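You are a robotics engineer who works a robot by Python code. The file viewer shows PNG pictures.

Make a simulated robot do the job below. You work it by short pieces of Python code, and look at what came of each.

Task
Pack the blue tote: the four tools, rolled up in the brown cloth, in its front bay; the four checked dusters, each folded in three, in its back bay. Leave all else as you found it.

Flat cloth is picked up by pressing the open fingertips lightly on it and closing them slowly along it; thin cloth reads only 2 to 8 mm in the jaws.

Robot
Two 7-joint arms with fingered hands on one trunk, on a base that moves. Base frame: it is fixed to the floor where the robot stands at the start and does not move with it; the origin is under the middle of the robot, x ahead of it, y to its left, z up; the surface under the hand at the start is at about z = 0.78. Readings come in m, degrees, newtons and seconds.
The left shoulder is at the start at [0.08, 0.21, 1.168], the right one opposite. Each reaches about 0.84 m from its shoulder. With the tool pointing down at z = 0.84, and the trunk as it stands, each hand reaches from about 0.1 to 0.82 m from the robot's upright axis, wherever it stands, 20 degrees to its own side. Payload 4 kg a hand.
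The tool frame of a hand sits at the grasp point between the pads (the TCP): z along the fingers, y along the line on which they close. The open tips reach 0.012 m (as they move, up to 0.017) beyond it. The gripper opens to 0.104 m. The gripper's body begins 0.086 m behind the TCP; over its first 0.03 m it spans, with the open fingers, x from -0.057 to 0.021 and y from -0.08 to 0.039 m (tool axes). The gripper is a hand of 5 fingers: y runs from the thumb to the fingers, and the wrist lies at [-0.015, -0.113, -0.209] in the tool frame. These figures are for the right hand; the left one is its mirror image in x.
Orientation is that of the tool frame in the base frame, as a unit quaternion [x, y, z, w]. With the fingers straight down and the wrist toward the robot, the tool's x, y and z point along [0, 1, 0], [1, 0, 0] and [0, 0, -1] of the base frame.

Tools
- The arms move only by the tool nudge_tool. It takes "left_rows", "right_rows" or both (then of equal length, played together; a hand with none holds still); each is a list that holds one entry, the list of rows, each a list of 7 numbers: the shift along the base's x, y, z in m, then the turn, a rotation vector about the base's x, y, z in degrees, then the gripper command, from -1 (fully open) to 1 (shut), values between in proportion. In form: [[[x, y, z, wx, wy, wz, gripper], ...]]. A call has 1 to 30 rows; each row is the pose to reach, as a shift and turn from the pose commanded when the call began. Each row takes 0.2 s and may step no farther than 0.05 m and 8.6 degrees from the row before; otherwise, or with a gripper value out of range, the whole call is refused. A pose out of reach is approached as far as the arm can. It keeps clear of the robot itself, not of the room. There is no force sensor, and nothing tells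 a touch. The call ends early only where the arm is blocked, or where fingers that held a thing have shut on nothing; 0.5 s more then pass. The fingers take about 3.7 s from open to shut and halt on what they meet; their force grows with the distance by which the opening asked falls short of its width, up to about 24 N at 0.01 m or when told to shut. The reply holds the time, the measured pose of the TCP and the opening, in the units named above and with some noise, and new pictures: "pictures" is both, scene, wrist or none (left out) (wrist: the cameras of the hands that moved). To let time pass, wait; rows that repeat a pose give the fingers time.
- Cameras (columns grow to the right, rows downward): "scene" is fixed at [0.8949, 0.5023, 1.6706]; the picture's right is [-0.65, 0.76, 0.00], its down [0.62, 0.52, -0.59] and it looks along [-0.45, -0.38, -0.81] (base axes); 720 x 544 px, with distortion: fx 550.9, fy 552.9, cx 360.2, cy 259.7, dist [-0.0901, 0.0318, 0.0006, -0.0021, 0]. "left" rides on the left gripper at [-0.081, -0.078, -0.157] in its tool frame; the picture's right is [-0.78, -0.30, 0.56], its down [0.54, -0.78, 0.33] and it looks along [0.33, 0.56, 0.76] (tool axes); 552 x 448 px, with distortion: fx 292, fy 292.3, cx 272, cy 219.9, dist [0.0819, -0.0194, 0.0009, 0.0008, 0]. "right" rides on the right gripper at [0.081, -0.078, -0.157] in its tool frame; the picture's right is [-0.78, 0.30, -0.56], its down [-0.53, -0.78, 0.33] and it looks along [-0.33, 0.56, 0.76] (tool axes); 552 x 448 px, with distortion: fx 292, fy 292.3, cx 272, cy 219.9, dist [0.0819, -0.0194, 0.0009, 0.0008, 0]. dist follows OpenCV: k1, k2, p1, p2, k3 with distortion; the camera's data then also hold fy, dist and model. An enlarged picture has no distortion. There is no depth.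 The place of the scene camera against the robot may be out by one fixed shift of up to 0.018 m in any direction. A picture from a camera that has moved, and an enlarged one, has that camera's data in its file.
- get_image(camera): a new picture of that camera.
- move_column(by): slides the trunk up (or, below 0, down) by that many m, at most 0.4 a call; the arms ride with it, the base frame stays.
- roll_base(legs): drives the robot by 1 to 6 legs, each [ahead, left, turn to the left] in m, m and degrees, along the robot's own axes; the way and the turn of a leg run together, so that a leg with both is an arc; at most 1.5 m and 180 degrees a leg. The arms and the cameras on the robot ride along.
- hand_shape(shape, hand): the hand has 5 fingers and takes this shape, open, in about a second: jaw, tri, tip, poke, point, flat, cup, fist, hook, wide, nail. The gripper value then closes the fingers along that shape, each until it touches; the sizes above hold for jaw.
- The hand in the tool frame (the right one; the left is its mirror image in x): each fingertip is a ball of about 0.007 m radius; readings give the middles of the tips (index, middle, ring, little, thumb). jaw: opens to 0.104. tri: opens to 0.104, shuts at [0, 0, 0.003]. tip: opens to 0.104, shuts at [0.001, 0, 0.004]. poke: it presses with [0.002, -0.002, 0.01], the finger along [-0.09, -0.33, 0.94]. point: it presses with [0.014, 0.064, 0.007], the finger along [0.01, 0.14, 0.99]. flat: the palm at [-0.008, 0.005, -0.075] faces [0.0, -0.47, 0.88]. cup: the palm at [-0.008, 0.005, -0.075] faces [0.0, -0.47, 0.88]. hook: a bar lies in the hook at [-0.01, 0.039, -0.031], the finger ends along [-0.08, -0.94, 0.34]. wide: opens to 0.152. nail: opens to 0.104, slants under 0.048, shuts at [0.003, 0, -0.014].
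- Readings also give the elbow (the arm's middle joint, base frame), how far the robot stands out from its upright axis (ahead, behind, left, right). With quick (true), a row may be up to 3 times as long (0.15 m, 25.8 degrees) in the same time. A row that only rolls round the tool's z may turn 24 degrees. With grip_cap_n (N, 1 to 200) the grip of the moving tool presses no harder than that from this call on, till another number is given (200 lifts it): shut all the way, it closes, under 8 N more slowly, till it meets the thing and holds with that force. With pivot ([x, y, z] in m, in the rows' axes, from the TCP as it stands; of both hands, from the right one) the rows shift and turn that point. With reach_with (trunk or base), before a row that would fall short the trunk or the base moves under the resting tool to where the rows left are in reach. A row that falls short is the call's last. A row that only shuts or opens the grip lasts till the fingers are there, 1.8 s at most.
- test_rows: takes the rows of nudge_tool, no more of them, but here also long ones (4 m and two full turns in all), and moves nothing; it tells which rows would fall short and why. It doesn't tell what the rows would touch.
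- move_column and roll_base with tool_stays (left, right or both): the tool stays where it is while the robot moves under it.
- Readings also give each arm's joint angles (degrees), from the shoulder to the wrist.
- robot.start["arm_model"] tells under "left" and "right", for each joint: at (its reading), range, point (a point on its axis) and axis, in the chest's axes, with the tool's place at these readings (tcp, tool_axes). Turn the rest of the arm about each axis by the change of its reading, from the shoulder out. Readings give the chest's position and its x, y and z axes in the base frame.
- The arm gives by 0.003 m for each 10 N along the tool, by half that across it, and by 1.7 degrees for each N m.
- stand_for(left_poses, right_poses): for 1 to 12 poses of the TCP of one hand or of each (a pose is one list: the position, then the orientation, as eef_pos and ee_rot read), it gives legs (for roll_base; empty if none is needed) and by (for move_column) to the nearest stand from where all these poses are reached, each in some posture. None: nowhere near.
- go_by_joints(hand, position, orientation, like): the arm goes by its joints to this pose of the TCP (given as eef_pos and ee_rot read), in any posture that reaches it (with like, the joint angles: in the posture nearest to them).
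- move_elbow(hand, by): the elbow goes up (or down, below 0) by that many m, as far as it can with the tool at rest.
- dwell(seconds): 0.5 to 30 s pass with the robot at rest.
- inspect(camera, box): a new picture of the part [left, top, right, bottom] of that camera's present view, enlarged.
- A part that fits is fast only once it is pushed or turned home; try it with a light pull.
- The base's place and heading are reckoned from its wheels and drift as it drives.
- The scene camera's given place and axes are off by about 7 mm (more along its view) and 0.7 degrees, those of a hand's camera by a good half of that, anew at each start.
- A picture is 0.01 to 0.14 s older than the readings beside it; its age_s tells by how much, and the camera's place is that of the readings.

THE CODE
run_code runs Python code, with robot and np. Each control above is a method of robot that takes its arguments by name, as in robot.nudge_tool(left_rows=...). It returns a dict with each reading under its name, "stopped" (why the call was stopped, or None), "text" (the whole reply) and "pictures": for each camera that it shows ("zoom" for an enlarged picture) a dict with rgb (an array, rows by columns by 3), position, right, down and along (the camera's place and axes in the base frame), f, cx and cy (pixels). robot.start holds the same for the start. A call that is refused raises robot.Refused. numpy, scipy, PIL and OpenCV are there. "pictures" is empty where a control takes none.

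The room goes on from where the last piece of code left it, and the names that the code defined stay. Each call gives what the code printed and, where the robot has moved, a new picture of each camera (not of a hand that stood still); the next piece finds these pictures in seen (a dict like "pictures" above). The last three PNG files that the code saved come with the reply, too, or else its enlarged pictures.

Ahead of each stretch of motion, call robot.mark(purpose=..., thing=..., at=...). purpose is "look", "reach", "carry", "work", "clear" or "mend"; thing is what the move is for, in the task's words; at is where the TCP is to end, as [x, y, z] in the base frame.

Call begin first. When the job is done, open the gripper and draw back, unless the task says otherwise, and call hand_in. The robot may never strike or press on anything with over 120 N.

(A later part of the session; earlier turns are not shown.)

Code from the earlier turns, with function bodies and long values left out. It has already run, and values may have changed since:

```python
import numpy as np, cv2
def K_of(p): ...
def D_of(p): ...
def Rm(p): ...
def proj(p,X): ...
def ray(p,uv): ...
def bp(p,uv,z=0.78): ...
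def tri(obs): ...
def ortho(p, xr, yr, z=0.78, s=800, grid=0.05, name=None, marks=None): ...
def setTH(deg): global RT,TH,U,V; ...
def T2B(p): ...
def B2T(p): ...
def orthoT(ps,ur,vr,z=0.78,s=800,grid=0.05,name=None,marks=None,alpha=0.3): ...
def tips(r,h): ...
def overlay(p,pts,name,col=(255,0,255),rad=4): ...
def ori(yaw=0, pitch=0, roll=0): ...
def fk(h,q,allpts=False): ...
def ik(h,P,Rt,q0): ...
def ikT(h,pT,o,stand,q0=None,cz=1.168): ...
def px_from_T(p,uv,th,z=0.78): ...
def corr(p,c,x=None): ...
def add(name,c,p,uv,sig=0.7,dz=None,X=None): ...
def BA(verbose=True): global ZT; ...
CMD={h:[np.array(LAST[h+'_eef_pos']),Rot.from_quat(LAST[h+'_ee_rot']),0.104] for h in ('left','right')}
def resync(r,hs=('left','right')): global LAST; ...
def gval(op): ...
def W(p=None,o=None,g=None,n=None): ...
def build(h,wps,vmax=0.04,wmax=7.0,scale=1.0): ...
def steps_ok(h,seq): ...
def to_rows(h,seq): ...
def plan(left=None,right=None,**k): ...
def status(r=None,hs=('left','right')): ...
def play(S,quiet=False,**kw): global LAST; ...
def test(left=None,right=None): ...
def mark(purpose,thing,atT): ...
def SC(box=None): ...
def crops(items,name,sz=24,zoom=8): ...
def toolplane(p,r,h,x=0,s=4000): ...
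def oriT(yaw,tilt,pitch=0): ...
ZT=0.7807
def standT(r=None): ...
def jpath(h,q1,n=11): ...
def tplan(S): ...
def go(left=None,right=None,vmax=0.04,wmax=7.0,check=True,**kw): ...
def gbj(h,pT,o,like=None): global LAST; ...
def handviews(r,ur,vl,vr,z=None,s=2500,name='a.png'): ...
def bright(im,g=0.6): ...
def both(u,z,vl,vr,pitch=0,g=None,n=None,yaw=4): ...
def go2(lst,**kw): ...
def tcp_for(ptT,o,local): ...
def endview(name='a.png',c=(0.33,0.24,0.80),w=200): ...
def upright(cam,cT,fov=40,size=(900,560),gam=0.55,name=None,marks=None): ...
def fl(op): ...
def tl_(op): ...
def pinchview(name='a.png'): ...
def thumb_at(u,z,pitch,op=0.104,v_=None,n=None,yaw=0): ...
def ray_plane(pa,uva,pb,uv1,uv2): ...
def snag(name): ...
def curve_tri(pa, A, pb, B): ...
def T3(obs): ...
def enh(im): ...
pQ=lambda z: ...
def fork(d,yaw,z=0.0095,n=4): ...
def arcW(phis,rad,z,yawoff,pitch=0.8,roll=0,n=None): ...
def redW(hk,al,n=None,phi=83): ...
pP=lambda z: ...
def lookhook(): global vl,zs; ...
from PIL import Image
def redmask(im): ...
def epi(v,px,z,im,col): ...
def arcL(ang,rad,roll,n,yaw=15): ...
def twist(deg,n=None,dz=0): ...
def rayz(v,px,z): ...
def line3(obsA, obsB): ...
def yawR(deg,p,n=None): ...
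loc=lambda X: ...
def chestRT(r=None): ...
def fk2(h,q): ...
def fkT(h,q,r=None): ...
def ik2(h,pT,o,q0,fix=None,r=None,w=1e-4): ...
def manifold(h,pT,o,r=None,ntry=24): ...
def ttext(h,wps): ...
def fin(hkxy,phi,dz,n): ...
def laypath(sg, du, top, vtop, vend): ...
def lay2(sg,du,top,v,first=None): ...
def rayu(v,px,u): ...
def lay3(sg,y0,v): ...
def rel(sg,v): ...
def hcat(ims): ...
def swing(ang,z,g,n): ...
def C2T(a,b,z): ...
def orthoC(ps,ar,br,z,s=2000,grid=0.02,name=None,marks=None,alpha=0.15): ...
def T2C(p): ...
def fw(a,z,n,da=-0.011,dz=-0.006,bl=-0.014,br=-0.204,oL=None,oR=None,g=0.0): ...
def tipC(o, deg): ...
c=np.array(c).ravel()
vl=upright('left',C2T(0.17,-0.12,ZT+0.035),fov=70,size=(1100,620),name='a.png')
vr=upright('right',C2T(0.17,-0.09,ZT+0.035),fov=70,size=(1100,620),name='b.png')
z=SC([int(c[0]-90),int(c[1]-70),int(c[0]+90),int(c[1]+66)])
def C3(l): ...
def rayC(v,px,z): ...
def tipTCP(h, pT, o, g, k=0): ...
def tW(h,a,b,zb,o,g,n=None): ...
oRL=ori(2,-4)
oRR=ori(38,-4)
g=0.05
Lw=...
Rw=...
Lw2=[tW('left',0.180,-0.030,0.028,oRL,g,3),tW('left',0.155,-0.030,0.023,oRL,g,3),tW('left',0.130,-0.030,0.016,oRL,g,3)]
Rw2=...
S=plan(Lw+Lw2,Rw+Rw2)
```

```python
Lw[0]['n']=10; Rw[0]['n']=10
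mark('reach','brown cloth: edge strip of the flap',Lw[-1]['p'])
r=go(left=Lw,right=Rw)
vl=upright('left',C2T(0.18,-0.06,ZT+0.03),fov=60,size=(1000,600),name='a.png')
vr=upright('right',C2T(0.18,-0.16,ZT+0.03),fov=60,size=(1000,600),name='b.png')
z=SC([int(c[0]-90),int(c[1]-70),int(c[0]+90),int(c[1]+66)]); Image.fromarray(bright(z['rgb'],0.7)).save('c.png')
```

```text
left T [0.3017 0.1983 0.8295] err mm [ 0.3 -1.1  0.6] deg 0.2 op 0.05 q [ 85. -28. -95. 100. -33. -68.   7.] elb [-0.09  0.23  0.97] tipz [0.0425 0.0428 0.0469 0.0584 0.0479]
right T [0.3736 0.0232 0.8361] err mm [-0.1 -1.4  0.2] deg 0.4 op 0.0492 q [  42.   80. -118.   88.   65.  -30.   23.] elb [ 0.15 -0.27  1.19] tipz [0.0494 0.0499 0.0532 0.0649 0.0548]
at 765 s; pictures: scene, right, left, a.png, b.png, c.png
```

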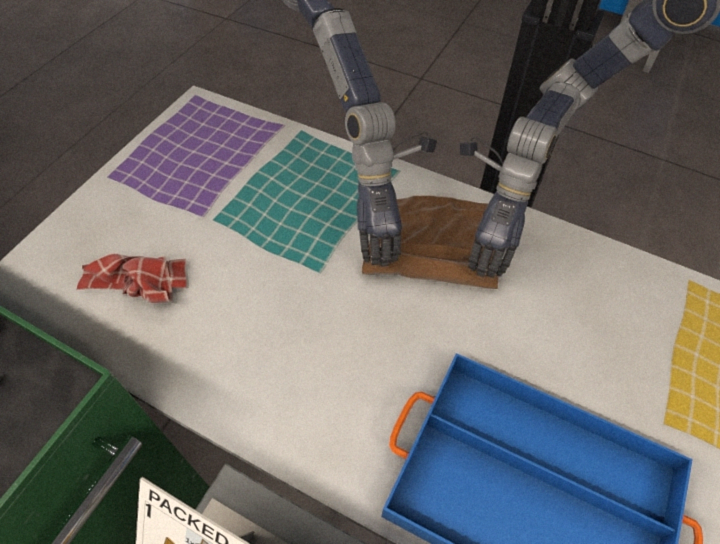

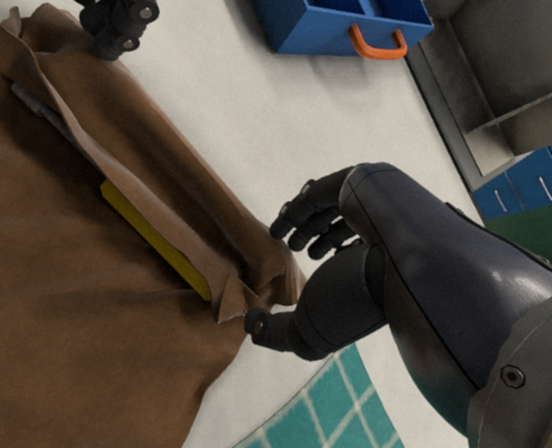

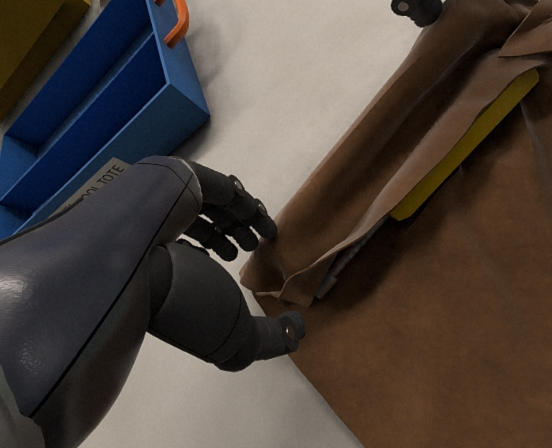

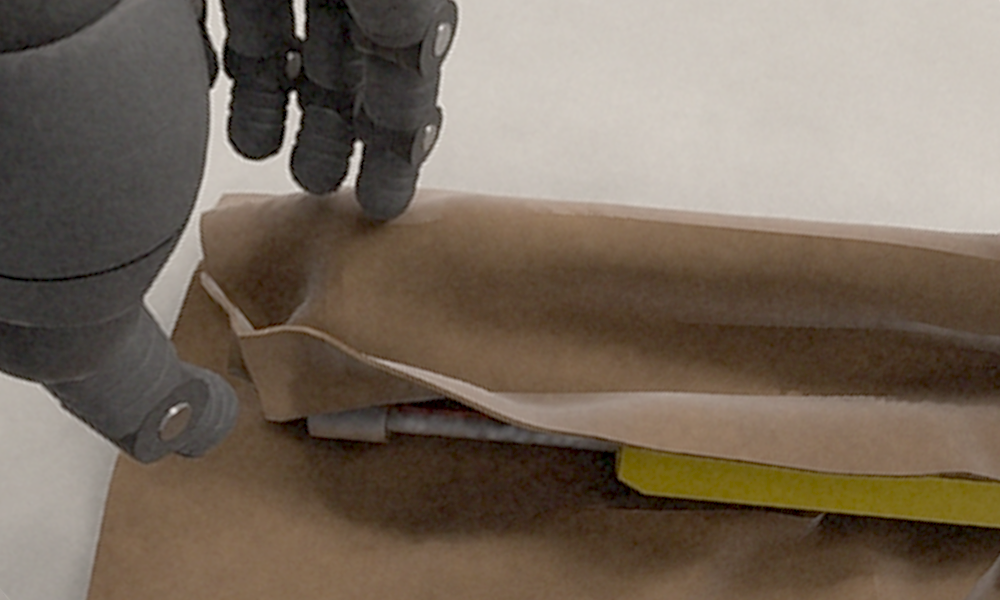

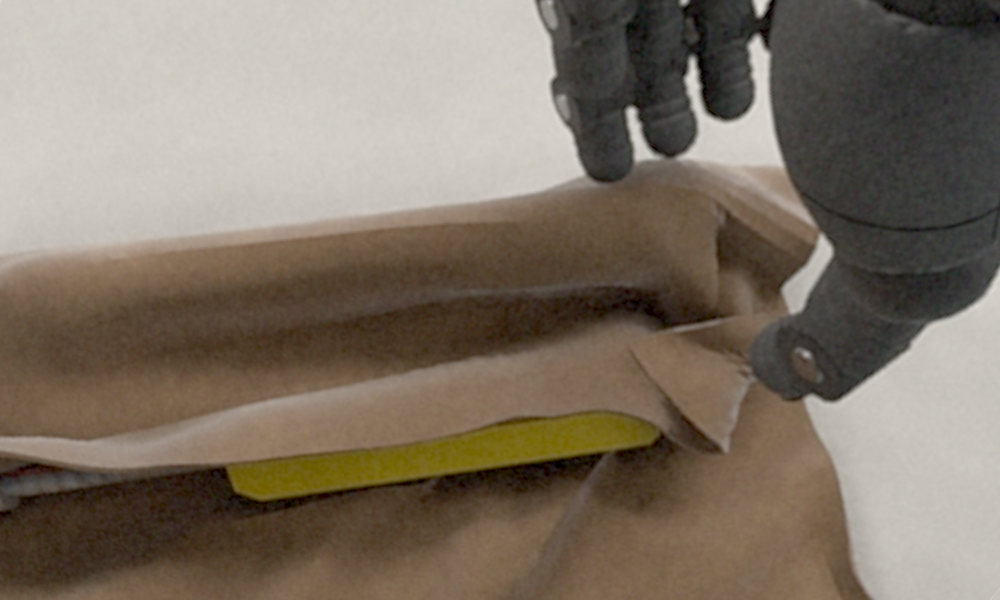

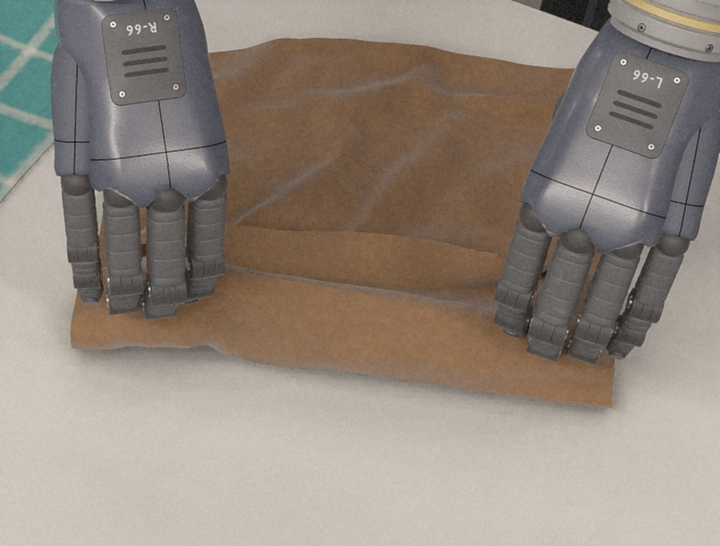

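```python
Lw2=[tW('left',0.178,-0.030,0.031,oRL,g,2),tW('left',0.155,-0.030,0.025,oRL,g,3),tW('left',0.136,-0.030,0.017,oRL,g,3),tW('left',0.118,-0.028,0.022,oRL,g,2),tW('left',0.100,-0.020,0.045,ori(-8,0),0.04,3)]
Rw2=[tW('right',0.180,-0.188,0.035,oRR,g,2),tW('right',0.156,-0.188,0.031,oRR,g,3),tW('right',0.134,-0.188,0.022,oRR,g,3),tW('right',0.118,-0.188,0.024,oRR,g,2),tW('right',0.100,-0.192,0.045,ori(48,0),0.04,3)]
mark('work','brown cloth: stroke the flap down over the tools',Lw2[-1]['p'])
r=go(left=Lw2,right=Rw2)
pl=corr(robot.get_image(camera='left')['pictures']['left'],'left'); pr=corr(robot.get_image(camera='right')['pictures']['right'],'right')
z=SC([int(c[0]-90),int(c[1]-80),int(c[0]+100),int(c[1]+64)]); Image.fromarray(bright(z['rgb'],0.7)).save('c.png')
orthoC([pl],(-0.04,0.24),(-0.28,0.06),ZT+0.003,s=2600,name='a.png',marks=B2T(tips(r,'left')));
orthoC([pr],(-0.04,0.24),(-0.28,0.06),ZT+0.003,s=2600,name='b.png',marks=B2T(tips(r,'right')));
```

```text
left T [0.2118 0.1806 0.8368] err mm [-0.1  0.5  0.1] deg 0.4 op 0.0411 q [ 38. -25. -63. 114. -30. -66.  12.] elb [-0.18  0.3   0.97] tipz [0.0521 0.0523 0.0555 0.0686 0.0534]
right T [ 0.2829 -0.0158  0.8361] err mm [-0.1 -0.5 -0.6] deg 0.2 op 0.0385 q [  58.   85. -130.  104.   58.  -16.   19.] elb [ 0.09 -0.32  1.22] tipz [0.0519 0.0508 0.0555 0.0675 0.0523]
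at 769 s; pictures: scene, right, left, c.png, a.png, b.png
```

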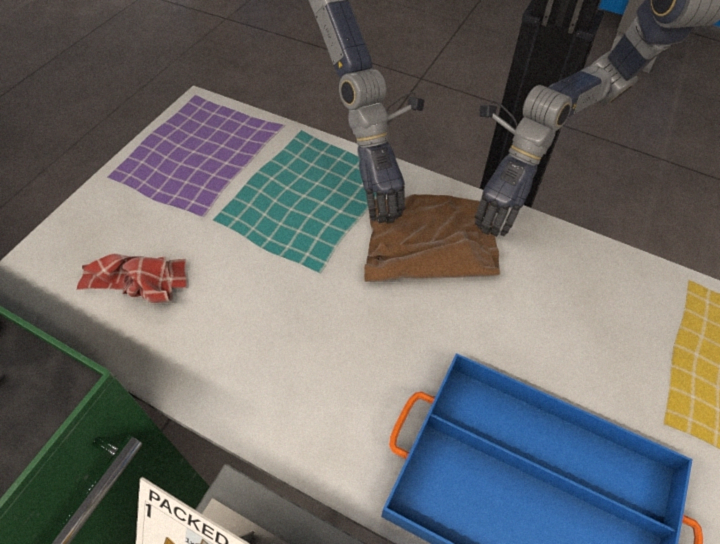

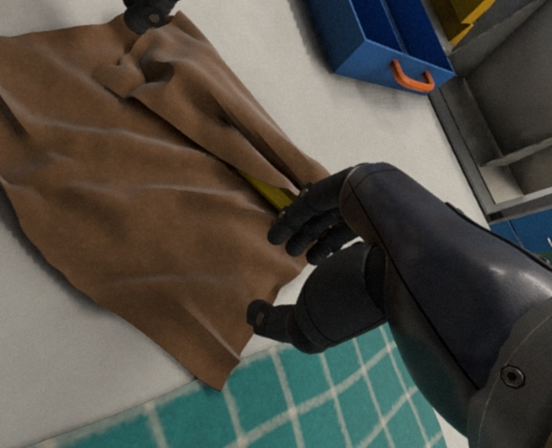

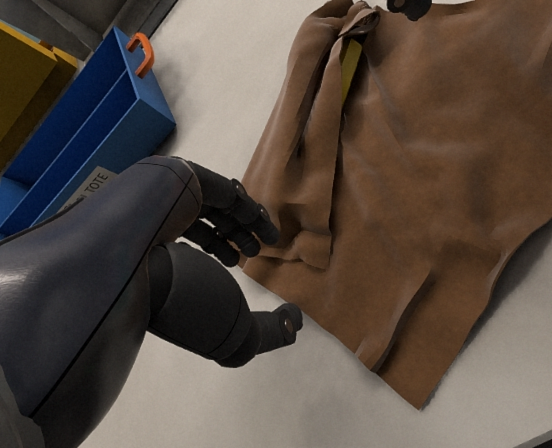

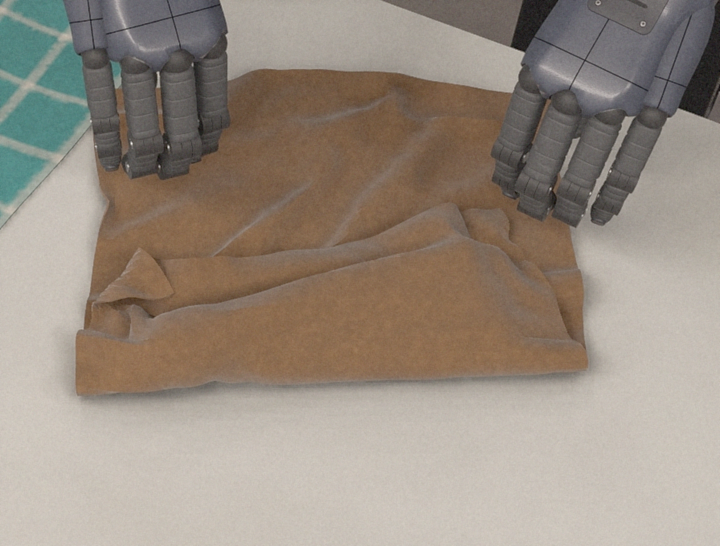

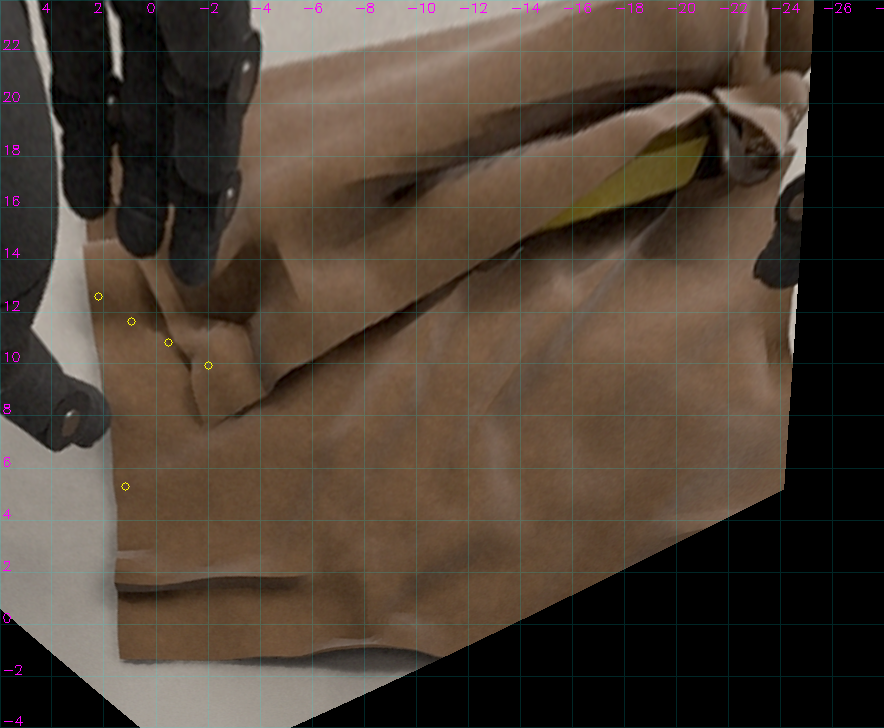

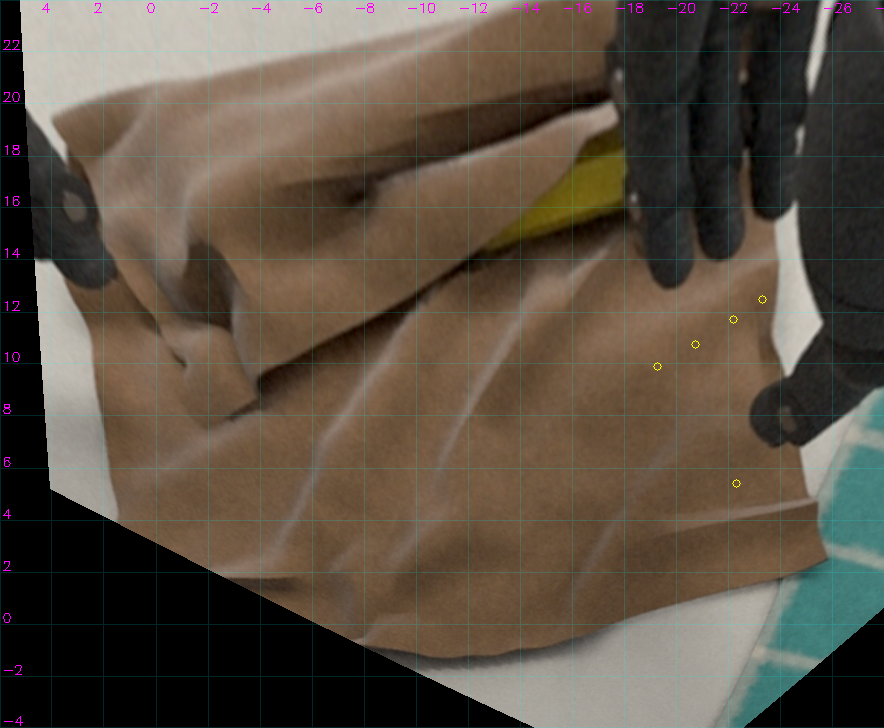

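```python
CA=28.0; CO=np.array([0.125,0.150])
orthoC([z],(-0.04,0.26),(-0.30,0.06),ZT+0.025,s=2600,name='c.png');
vl=upright('left',C2T(0.14,-0.12,ZT+0.02),fov=80,size=(1100,620),name='a.png')
vr=upright('right',C2T(0.14,-0.10,ZT+0.02),fov=80,size=(1100,620),name='b.png')
for h in ('left','right'): print(h,np.round(T2C(B2T(CMD[h][0])),3))
```

```text
left [ 0.091 -0.014  0.837]
right [ 0.062 -0.22   0.837]
at 769 s; pictures: c.png, a.png, b.png
```

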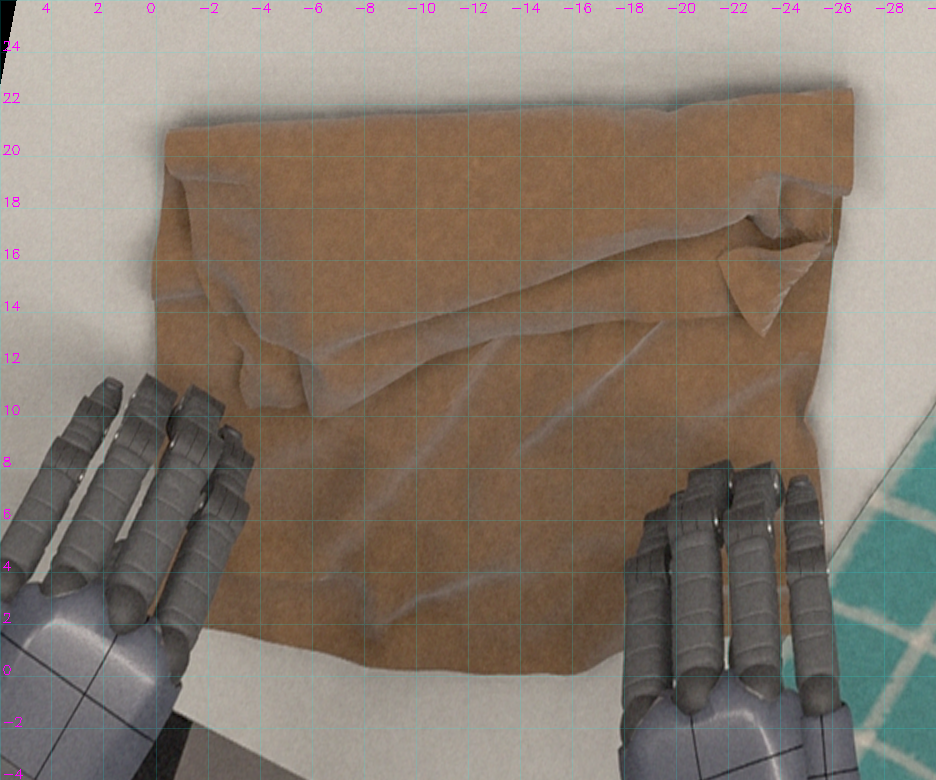

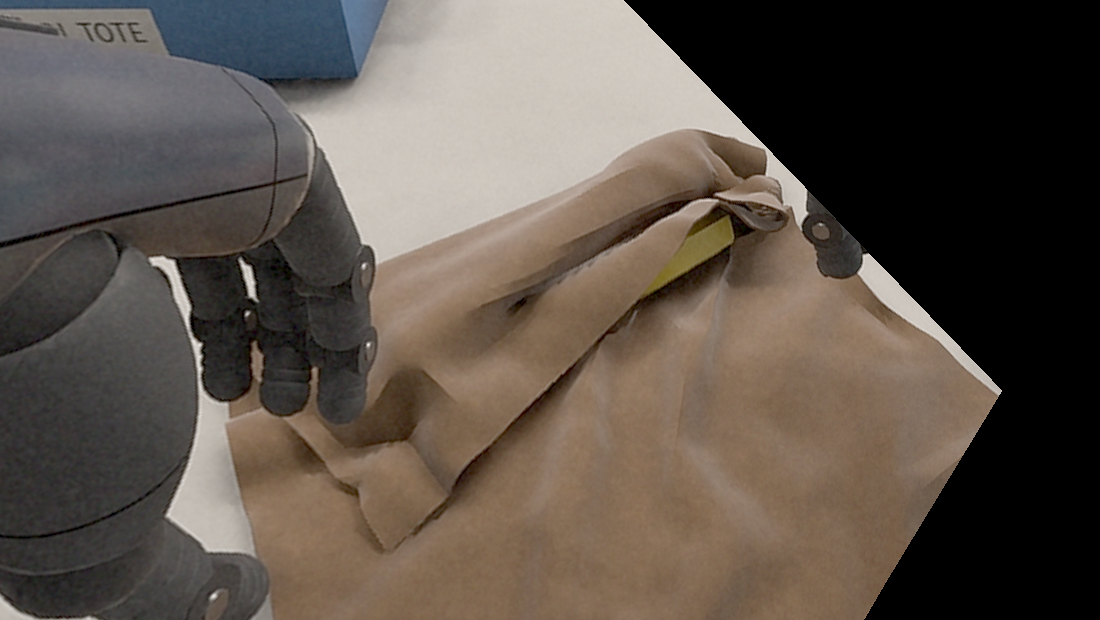

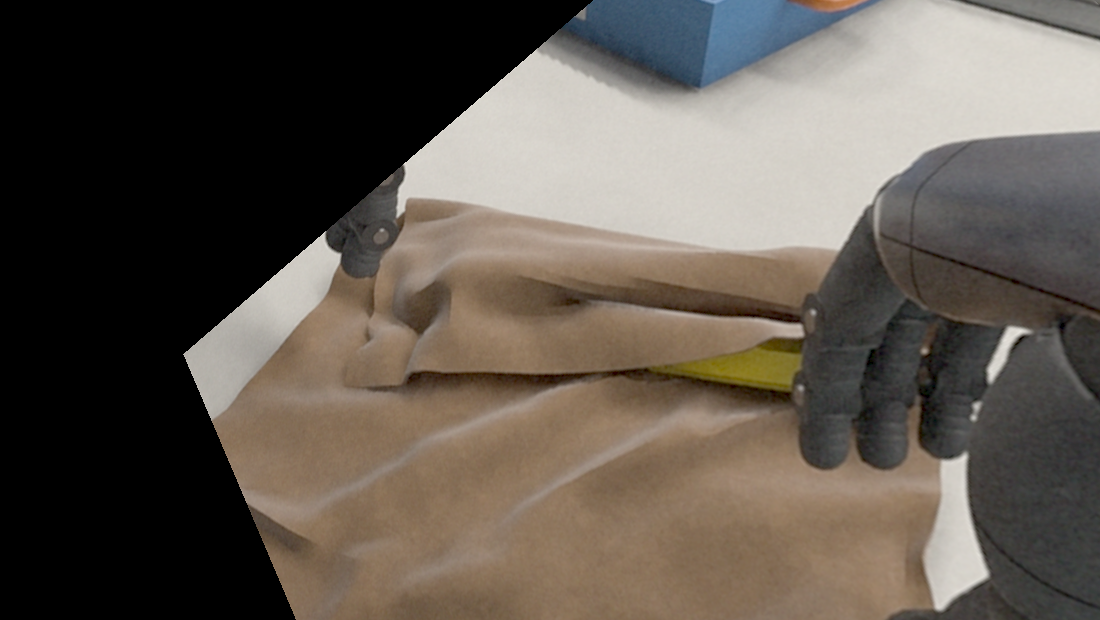

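```python
zl=corr(robot.inspect(camera='left',box=[270,230,540,448])['pictures']['zoom'],'left')
zr=corr(robot.inspect(camera='right',box=[50,230,320,448])['pictures']['zoom'],'right')
A=orthoC([pl,zl],(-0.04,0.12),(-0.14,0.04),ZT+0.002,s=4000,marks=B2T(tips(r,'left')))
B=orthoC([pr,zr],(-0.04,0.12),(-0.31,-0.13),ZT+0.002,s=4000,marks=B2T(tips(r,'right')))
Image.fromarray(np.hstack([A,B])).save('a.png')
```

```text
at 769 s; pictures: a.png
```

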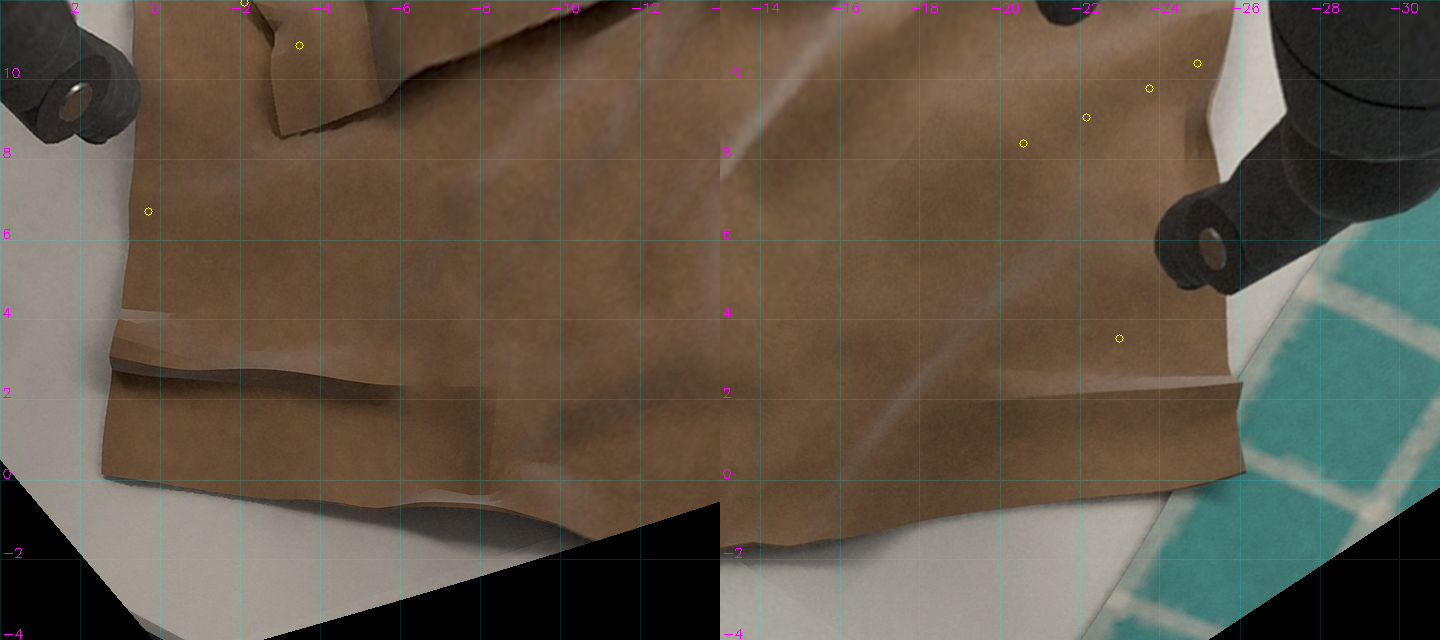

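```python
def cw(aL,bL,aR,bR,zL,zR,oL,oR,g,n): return W(C2T(aL,bL,ZT+zL),oL,g,n),W(C2T(aR,bR,ZT+zR),oR,g,n)
def fold2(yl,yr,tip=-40):
    oL1,oR1=ori(CA+yl,1.5),ori(CA+yr,1.5); oL2,oR2=ori(CA+yl,3),ori(CA+yr,3)
    P=[cw(0.015,-0.019,0.014,-0.216,0.03,0.03,oL1,oR1,0.034,9),cw(0.015,-0.019,0.014,-0.216,0.0117,0.0117,oL1,oR1,0.034,4),
       cw(0.015,-0.028,0.014,-0.207,0.0117,0.0117,oL2,oR2,0.0,3),
       cw(0.05,-0.034,0.055,-0.213,0.08,0.09,tipC(oL2,tip*0.2),tipC(oR2,tip*0.2),0.0,4),
       cw(0.13,-0.038,0.14,-0.218,0.105,0.125,tipC(oL2,tip*0.5),tipC(oR2,tip*0.5),0.0,4),
       cw(0.20,-0.04,0.215,-0.22,0.065,0.08,tipC(oL2,tip*0.8),tipC(oR2,tip*0.8),0.0,3),
       cw(0.235,-0.04,0.25,-0.22,0.025,0.025,tipC(oL2,tip),tipC(oR2,tip),0.0,3)]
    return P
for yl,yr in ((-70,70),(-70,60),(-60,50)):
    P=fold2(yl,yr)
    print(yl,yr,ttext('left',[a for a,b in P]),ttext('right',[b for a,b in P]))
```

```text
-70 70 (30, 'every row is in reach') (30, 'right hand would fall short: row 27, 28, 29, 30 (row 27: joint 4 at its end (1 is at the shoulder); short by 0.028 m and 4.0 degrees; no clear posture reaches the last pose from here; it does with the base 0.2 m ahead and 0.0 to the left; with reach_with the r')
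-70 60 (30, 'every row is in reach') (30, 'right hand would fall short: row 27, 28, 29, 30 (row 27: joint 4 at its end (1 is at the shoulder); short by 0.011 m and 1.0 degrees; no clear posture reaches the last pose from here; it does with the base 0.1 m ahead and 0.0 to the left and the trunk moved by')
-60 50 (30, 'every row is in reach') (30, 'right hand would fall short: row 28, 29, 30 (row 28: joint 4 at its end (1 is at the shoulder); short by 0.02 m and 3.0 degrees; no clear posture reaches the last pose from here; it does with the base 0.1 m ahead and 0.0 to the left and the trunk moved by -0.1')
at 769 s; pictures: scene
```

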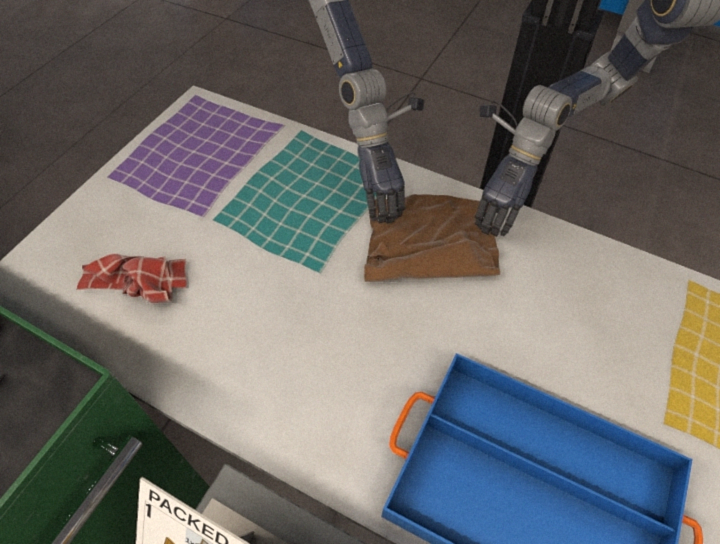

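```python
P=fold2(-70,65,-20)
print(ttext('left',[a for a,b in P]),ttext('right',[b for a,b in P]))
mark('reach','brown cloth: near corners',P[1][0]['p'])
r=go2(P[:1])
pl=corr(robot.get_image(camera='left')['pictures']['left'],'left'); pr=corr(robot.get_image(camera='right')['pictures']['right'],'right')
A=orthoC([pl],(-0.04,0.12),(-0.14,0.04),ZT+0.002,s=4000,marks=B2T(tips(r,'left')))
B=orthoC([pr],(-0.04,0.12),(-0.31,-0.13),ZT+0.002,s=4000,marks=B2T(tips(r,'right')))
Image.fromarray(np.hstack([A,B])).save('a.png')
```

```text
(30, 'every row is in reach') (30, 'right hand would fall short: row 29, 30 (row 29: joint 4 at its end (1 is at the shoulder); short by 0.021 m and 1.0 degrees; the last pose is in reach with the trunk moved by -0.15 m; with reach_with the robot looks for a place from which the rows are in reac')
left T [0.147  0.1404 0.8107] err mm [-0.2  0.2  0. ] deg 0.1 op 0.0348 q [ 15. -28. -42. 116.  -4. -58. -23.] elb [-0.21  0.34  0.98] tipz [0.0272 0.0266 0.0304 0.0415 0.0263]
right T [ 0.2388 -0.0344  0.8106] err mm [ 0.  -0.3 -0.1] deg 0.4 op 0.034 q [  45.   93. -147.   90.   -7.   31.   59.] elb [ 0.15 -0.27  1.27] tipz [0.026  0.0263 0.0308 0.0431 0.0264]
at 771 s; pictures: scene, right, left, a.png
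```

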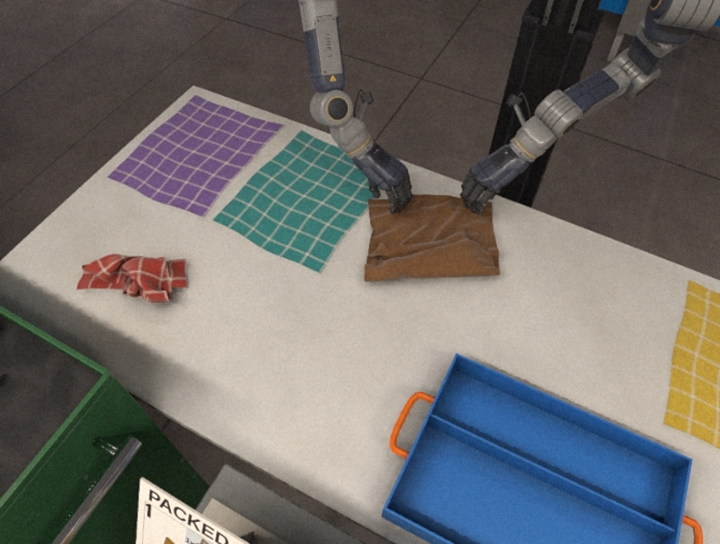

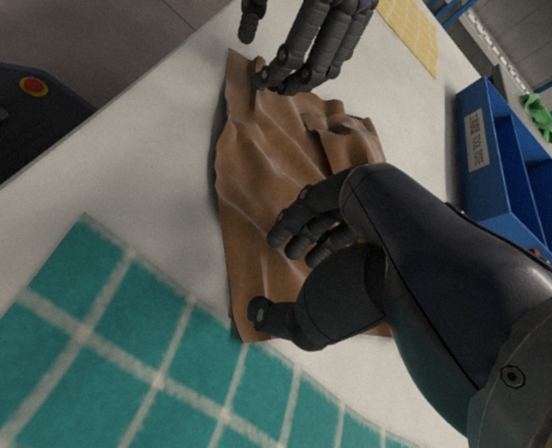

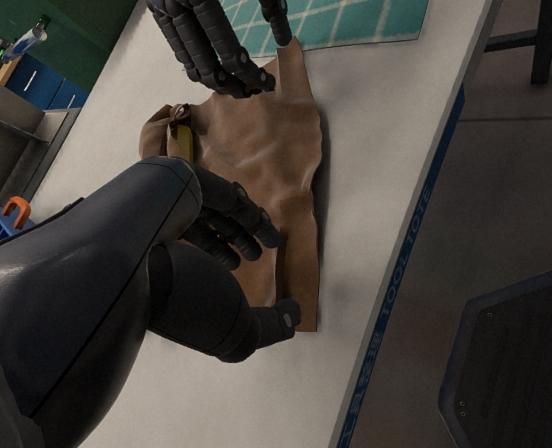

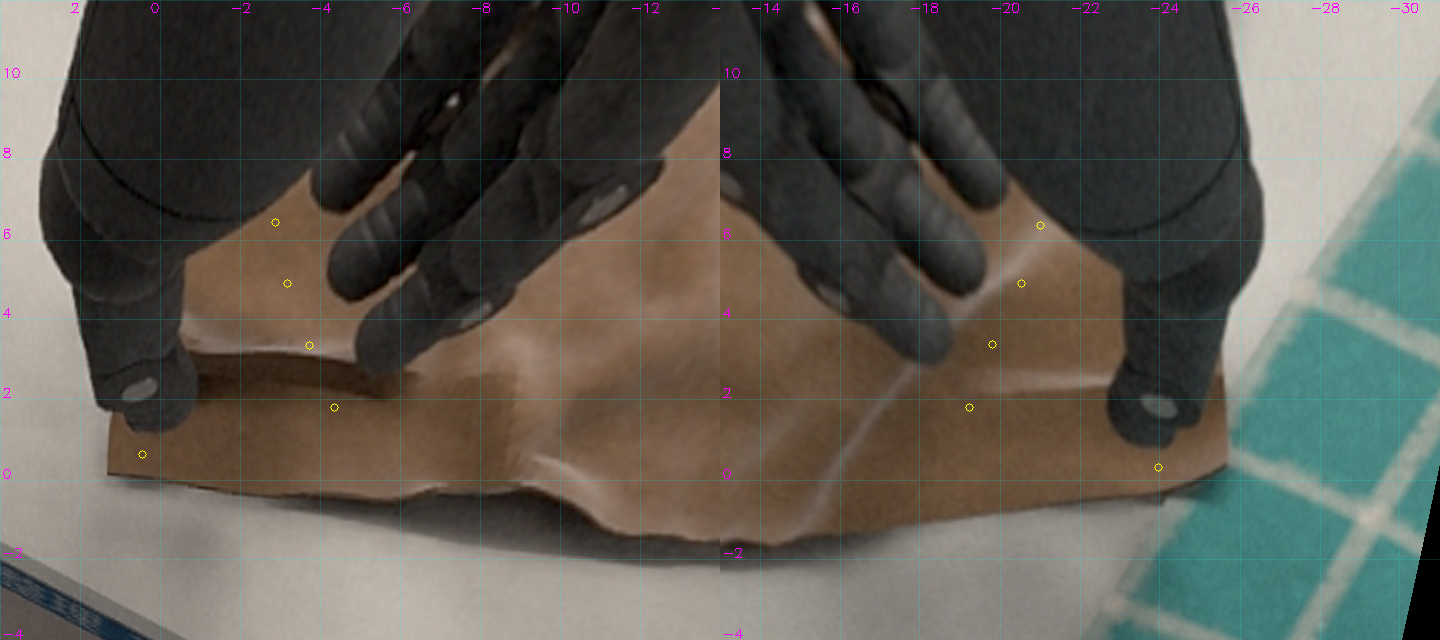

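```python
oL1,oR1=ori(CA-70,1.5),ori(CA+65,1.5); oL2,oR2=ori(CA-70,3),ori(CA+65,3)
mark('reach','brown cloth: pinch the near corners',C2T(0.018,-0.028,0.7924))
r=go2([cw(0.018,-0.019,0.018,-0.215,0.0117,0.0117,oL1,oR1,0.034,4),
       cw(0.018,-0.028,0.018,-0.206,0.0117,0.0117,oL2,oR2,0.0,12),
       cw(0.018,-0.028,0.018,-0.206,0.0117,0.0117,oL2,oR2,0.0,2)],grip_cap_n=14)
pinchview('a.png')
```

```text
left T [0.1538 0.1336 0.7924] err mm [-0.2 -0.1  0. ] deg 0.2 op 0.0015 q [ 14. -27. -40. 112.  -2. -53. -24.] elb [-0.21  0.34  0.98] tipz [0.0079 0.0093 0.0108 0.024  0.0117]
right T [ 0.2375 -0.0236  0.7921] err mm [-0.1 -0.2 -0.3] deg 0.4 op 0.0063 q [  49.   85. -141.   87.  -22.   32.   68.] elb [ 0.13 -0.29  1.23] tipz [0.0079 0.0095 0.0117 0.0233 0.0113]
at 777 s; pictures: scene, right, left, a.png
```

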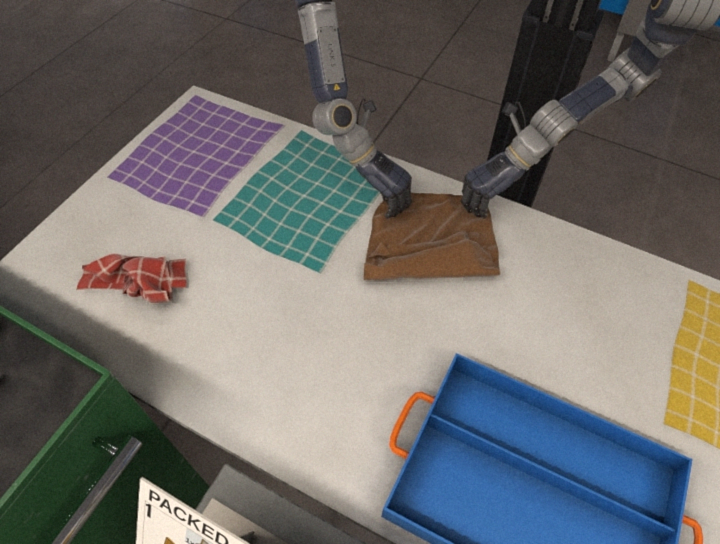

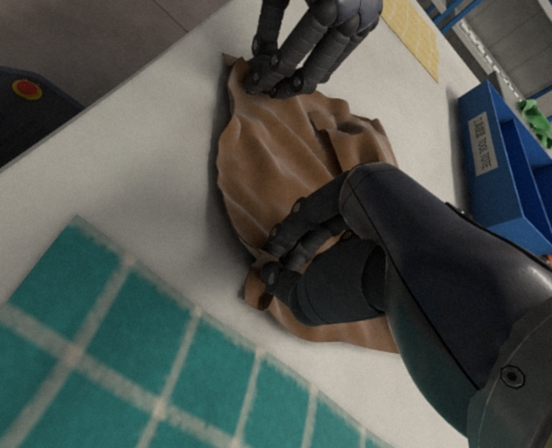

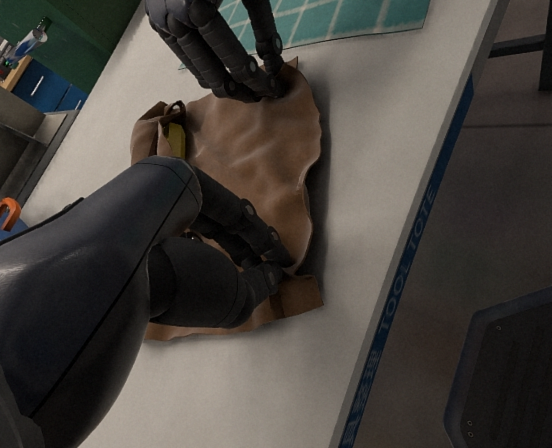

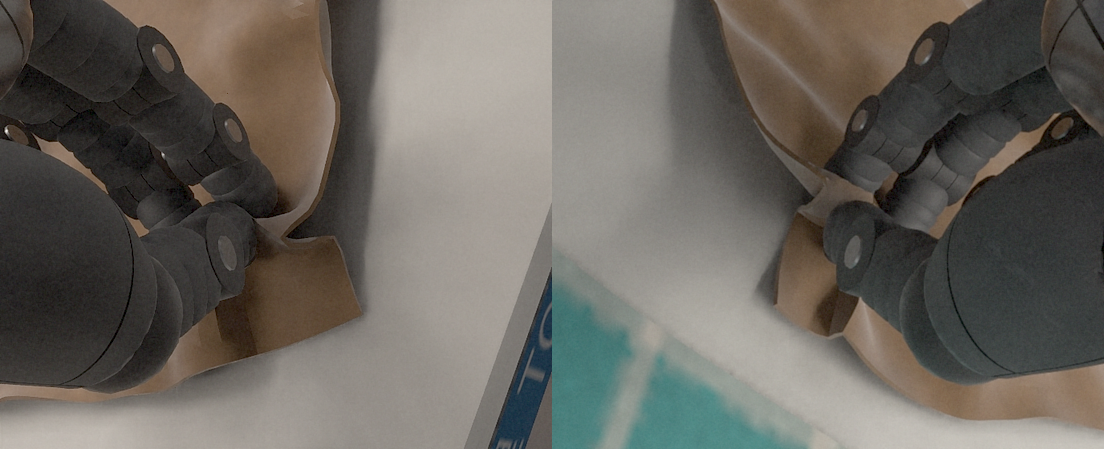

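```python
mark('work','brown cloth: wrap the tail over the tools',C2T(0.05,-0.033,ZT+0.06))
r=go2([cw(0.022,-0.029,0.022,-0.207,0.028,0.028,oL2,oR2,0.0,3),cw(0.042,-0.033,0.044,-0.211,0.06,0.065,tipC(oL2,-3),tipC(oR2,-3),0.0,3)])
pinchview('a.png')
```

```text
left T [0.1772 0.1411 0.8407] err mm [-0.4  0.5  0. ] deg 0.3 op 0.0004 q [ 18. -18. -45. 117.   2. -68. -20.] elb [-0.16  0.34  0.96] tipz [0.0564 0.0562 0.0582 0.0706 0.061 ]
right T [ 0.2626 -0.0159  0.846 ] err mm [-0.3 -0.2  0.3] deg 0.3 op 0.0052 q [  46.   94. -136.   88.  -23.   38.   79.] elb [ 0.14 -0.28  1.27] tipz [0.0622 0.0621 0.0642 0.0754 0.0653]
at 779 s; pictures: scene, right, left, a.png
```

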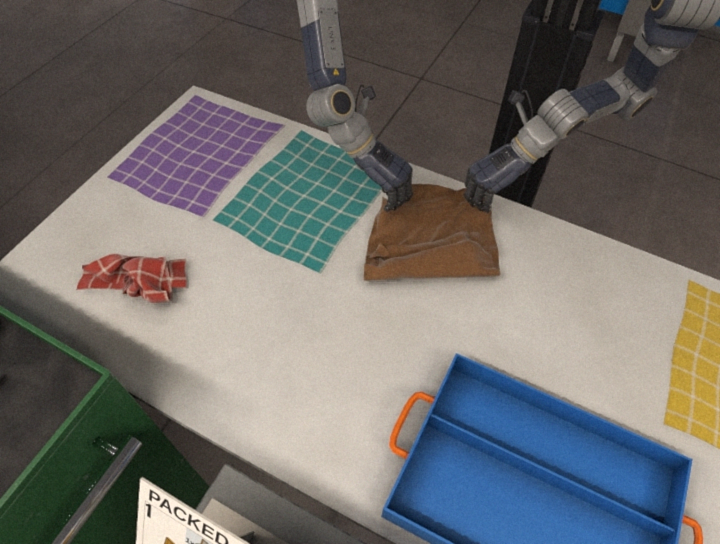

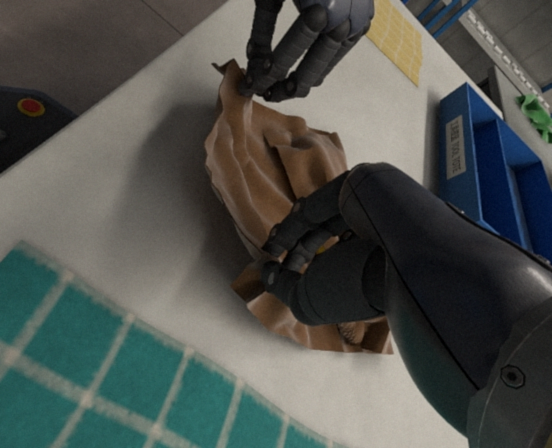

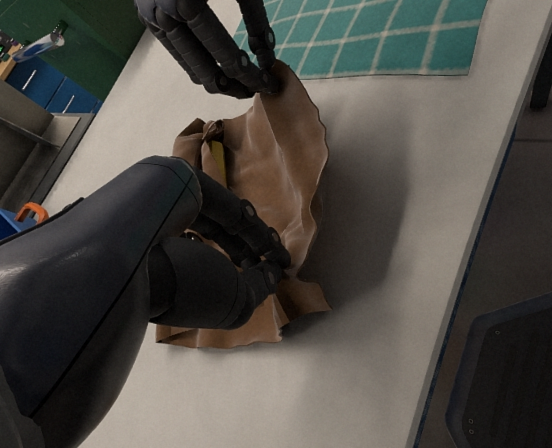

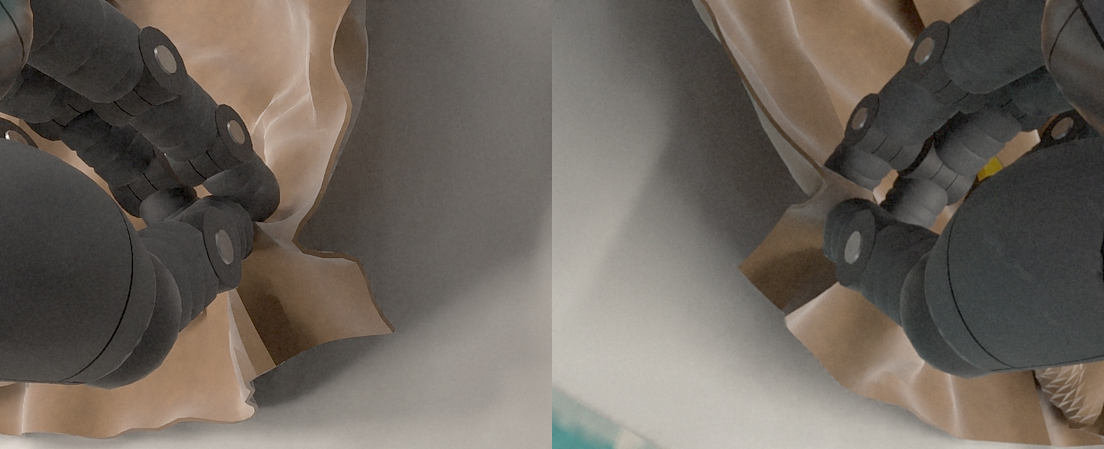

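```python
oRb=ori(CA+55,3)
P=[cw(0.085,-0.034,0.092,-0.219,0.088,0.100,tipC(oL2,-6),tipC(oRb,-4),0.0,4),
   cw(0.135,-0.034,0.148,-0.224,0.095,0.112,tipC(oL2,-10),tipC(oRb,-6),0.0,4),
   cw(0.180,-0.034,0.198,-0.226,0.078,0.092,tipC(oL2,-14),tipC(oRb,-8),0.0,4)]
Q=[cw(0.235,-0.034,0.25,-0.226,0.025,0.025,tipC(oL2,-20),tipC(oRb,-10),0.0,5)]
print(ttext('left',[a for a,b in P+Q]),ttext('right',[b for a,b in P+Q]))
mark('work','brown cloth: wrap the tail over the tools',P[-1][0]['p'])
r=go2(P)
vl=upright('left',C2T(0.17,-0.12,ZT+0.04),fov=75,size=(1100,620),name='a.png')
vr=upright('right',C2T(0.17,-0.14,ZT+0.04),fov=75,size=(1100,620),name='b.png')
z=SC([int(c[0]-90),int(c[1]-80),int(c[0]+100),int(c[1]+64)]); Image.fromarray(bright(z['rgb'],0.7)).save('c.png')
```

```text
(17, 'every row is in reach') (17, 'every row is in reach')
left T [0.2998 0.2052 0.8585] err mm [-0.   0.7 -0.2] deg 0.1 op 0.0004 q [ 25.  16. -39.  98.  35. -82. -18.] elb [-0.    0.4   0.94] tipz [0.0753 0.0719 0.0707 0.0799 0.0786]
right T [0.4066 0.0424 0.8718] err mm [ 0.6 -1.  -0.9] deg 0.2 op 0.0052 q [  25.   89. -128.   56.  -24.   52.   99.] elb [ 0.21 -0.19  1.24] tipz [0.0879 0.0867 0.0878 0.0977 0.0913]
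at 783 s; pictures: scene, right, left, a.png, b.png, c.png
```

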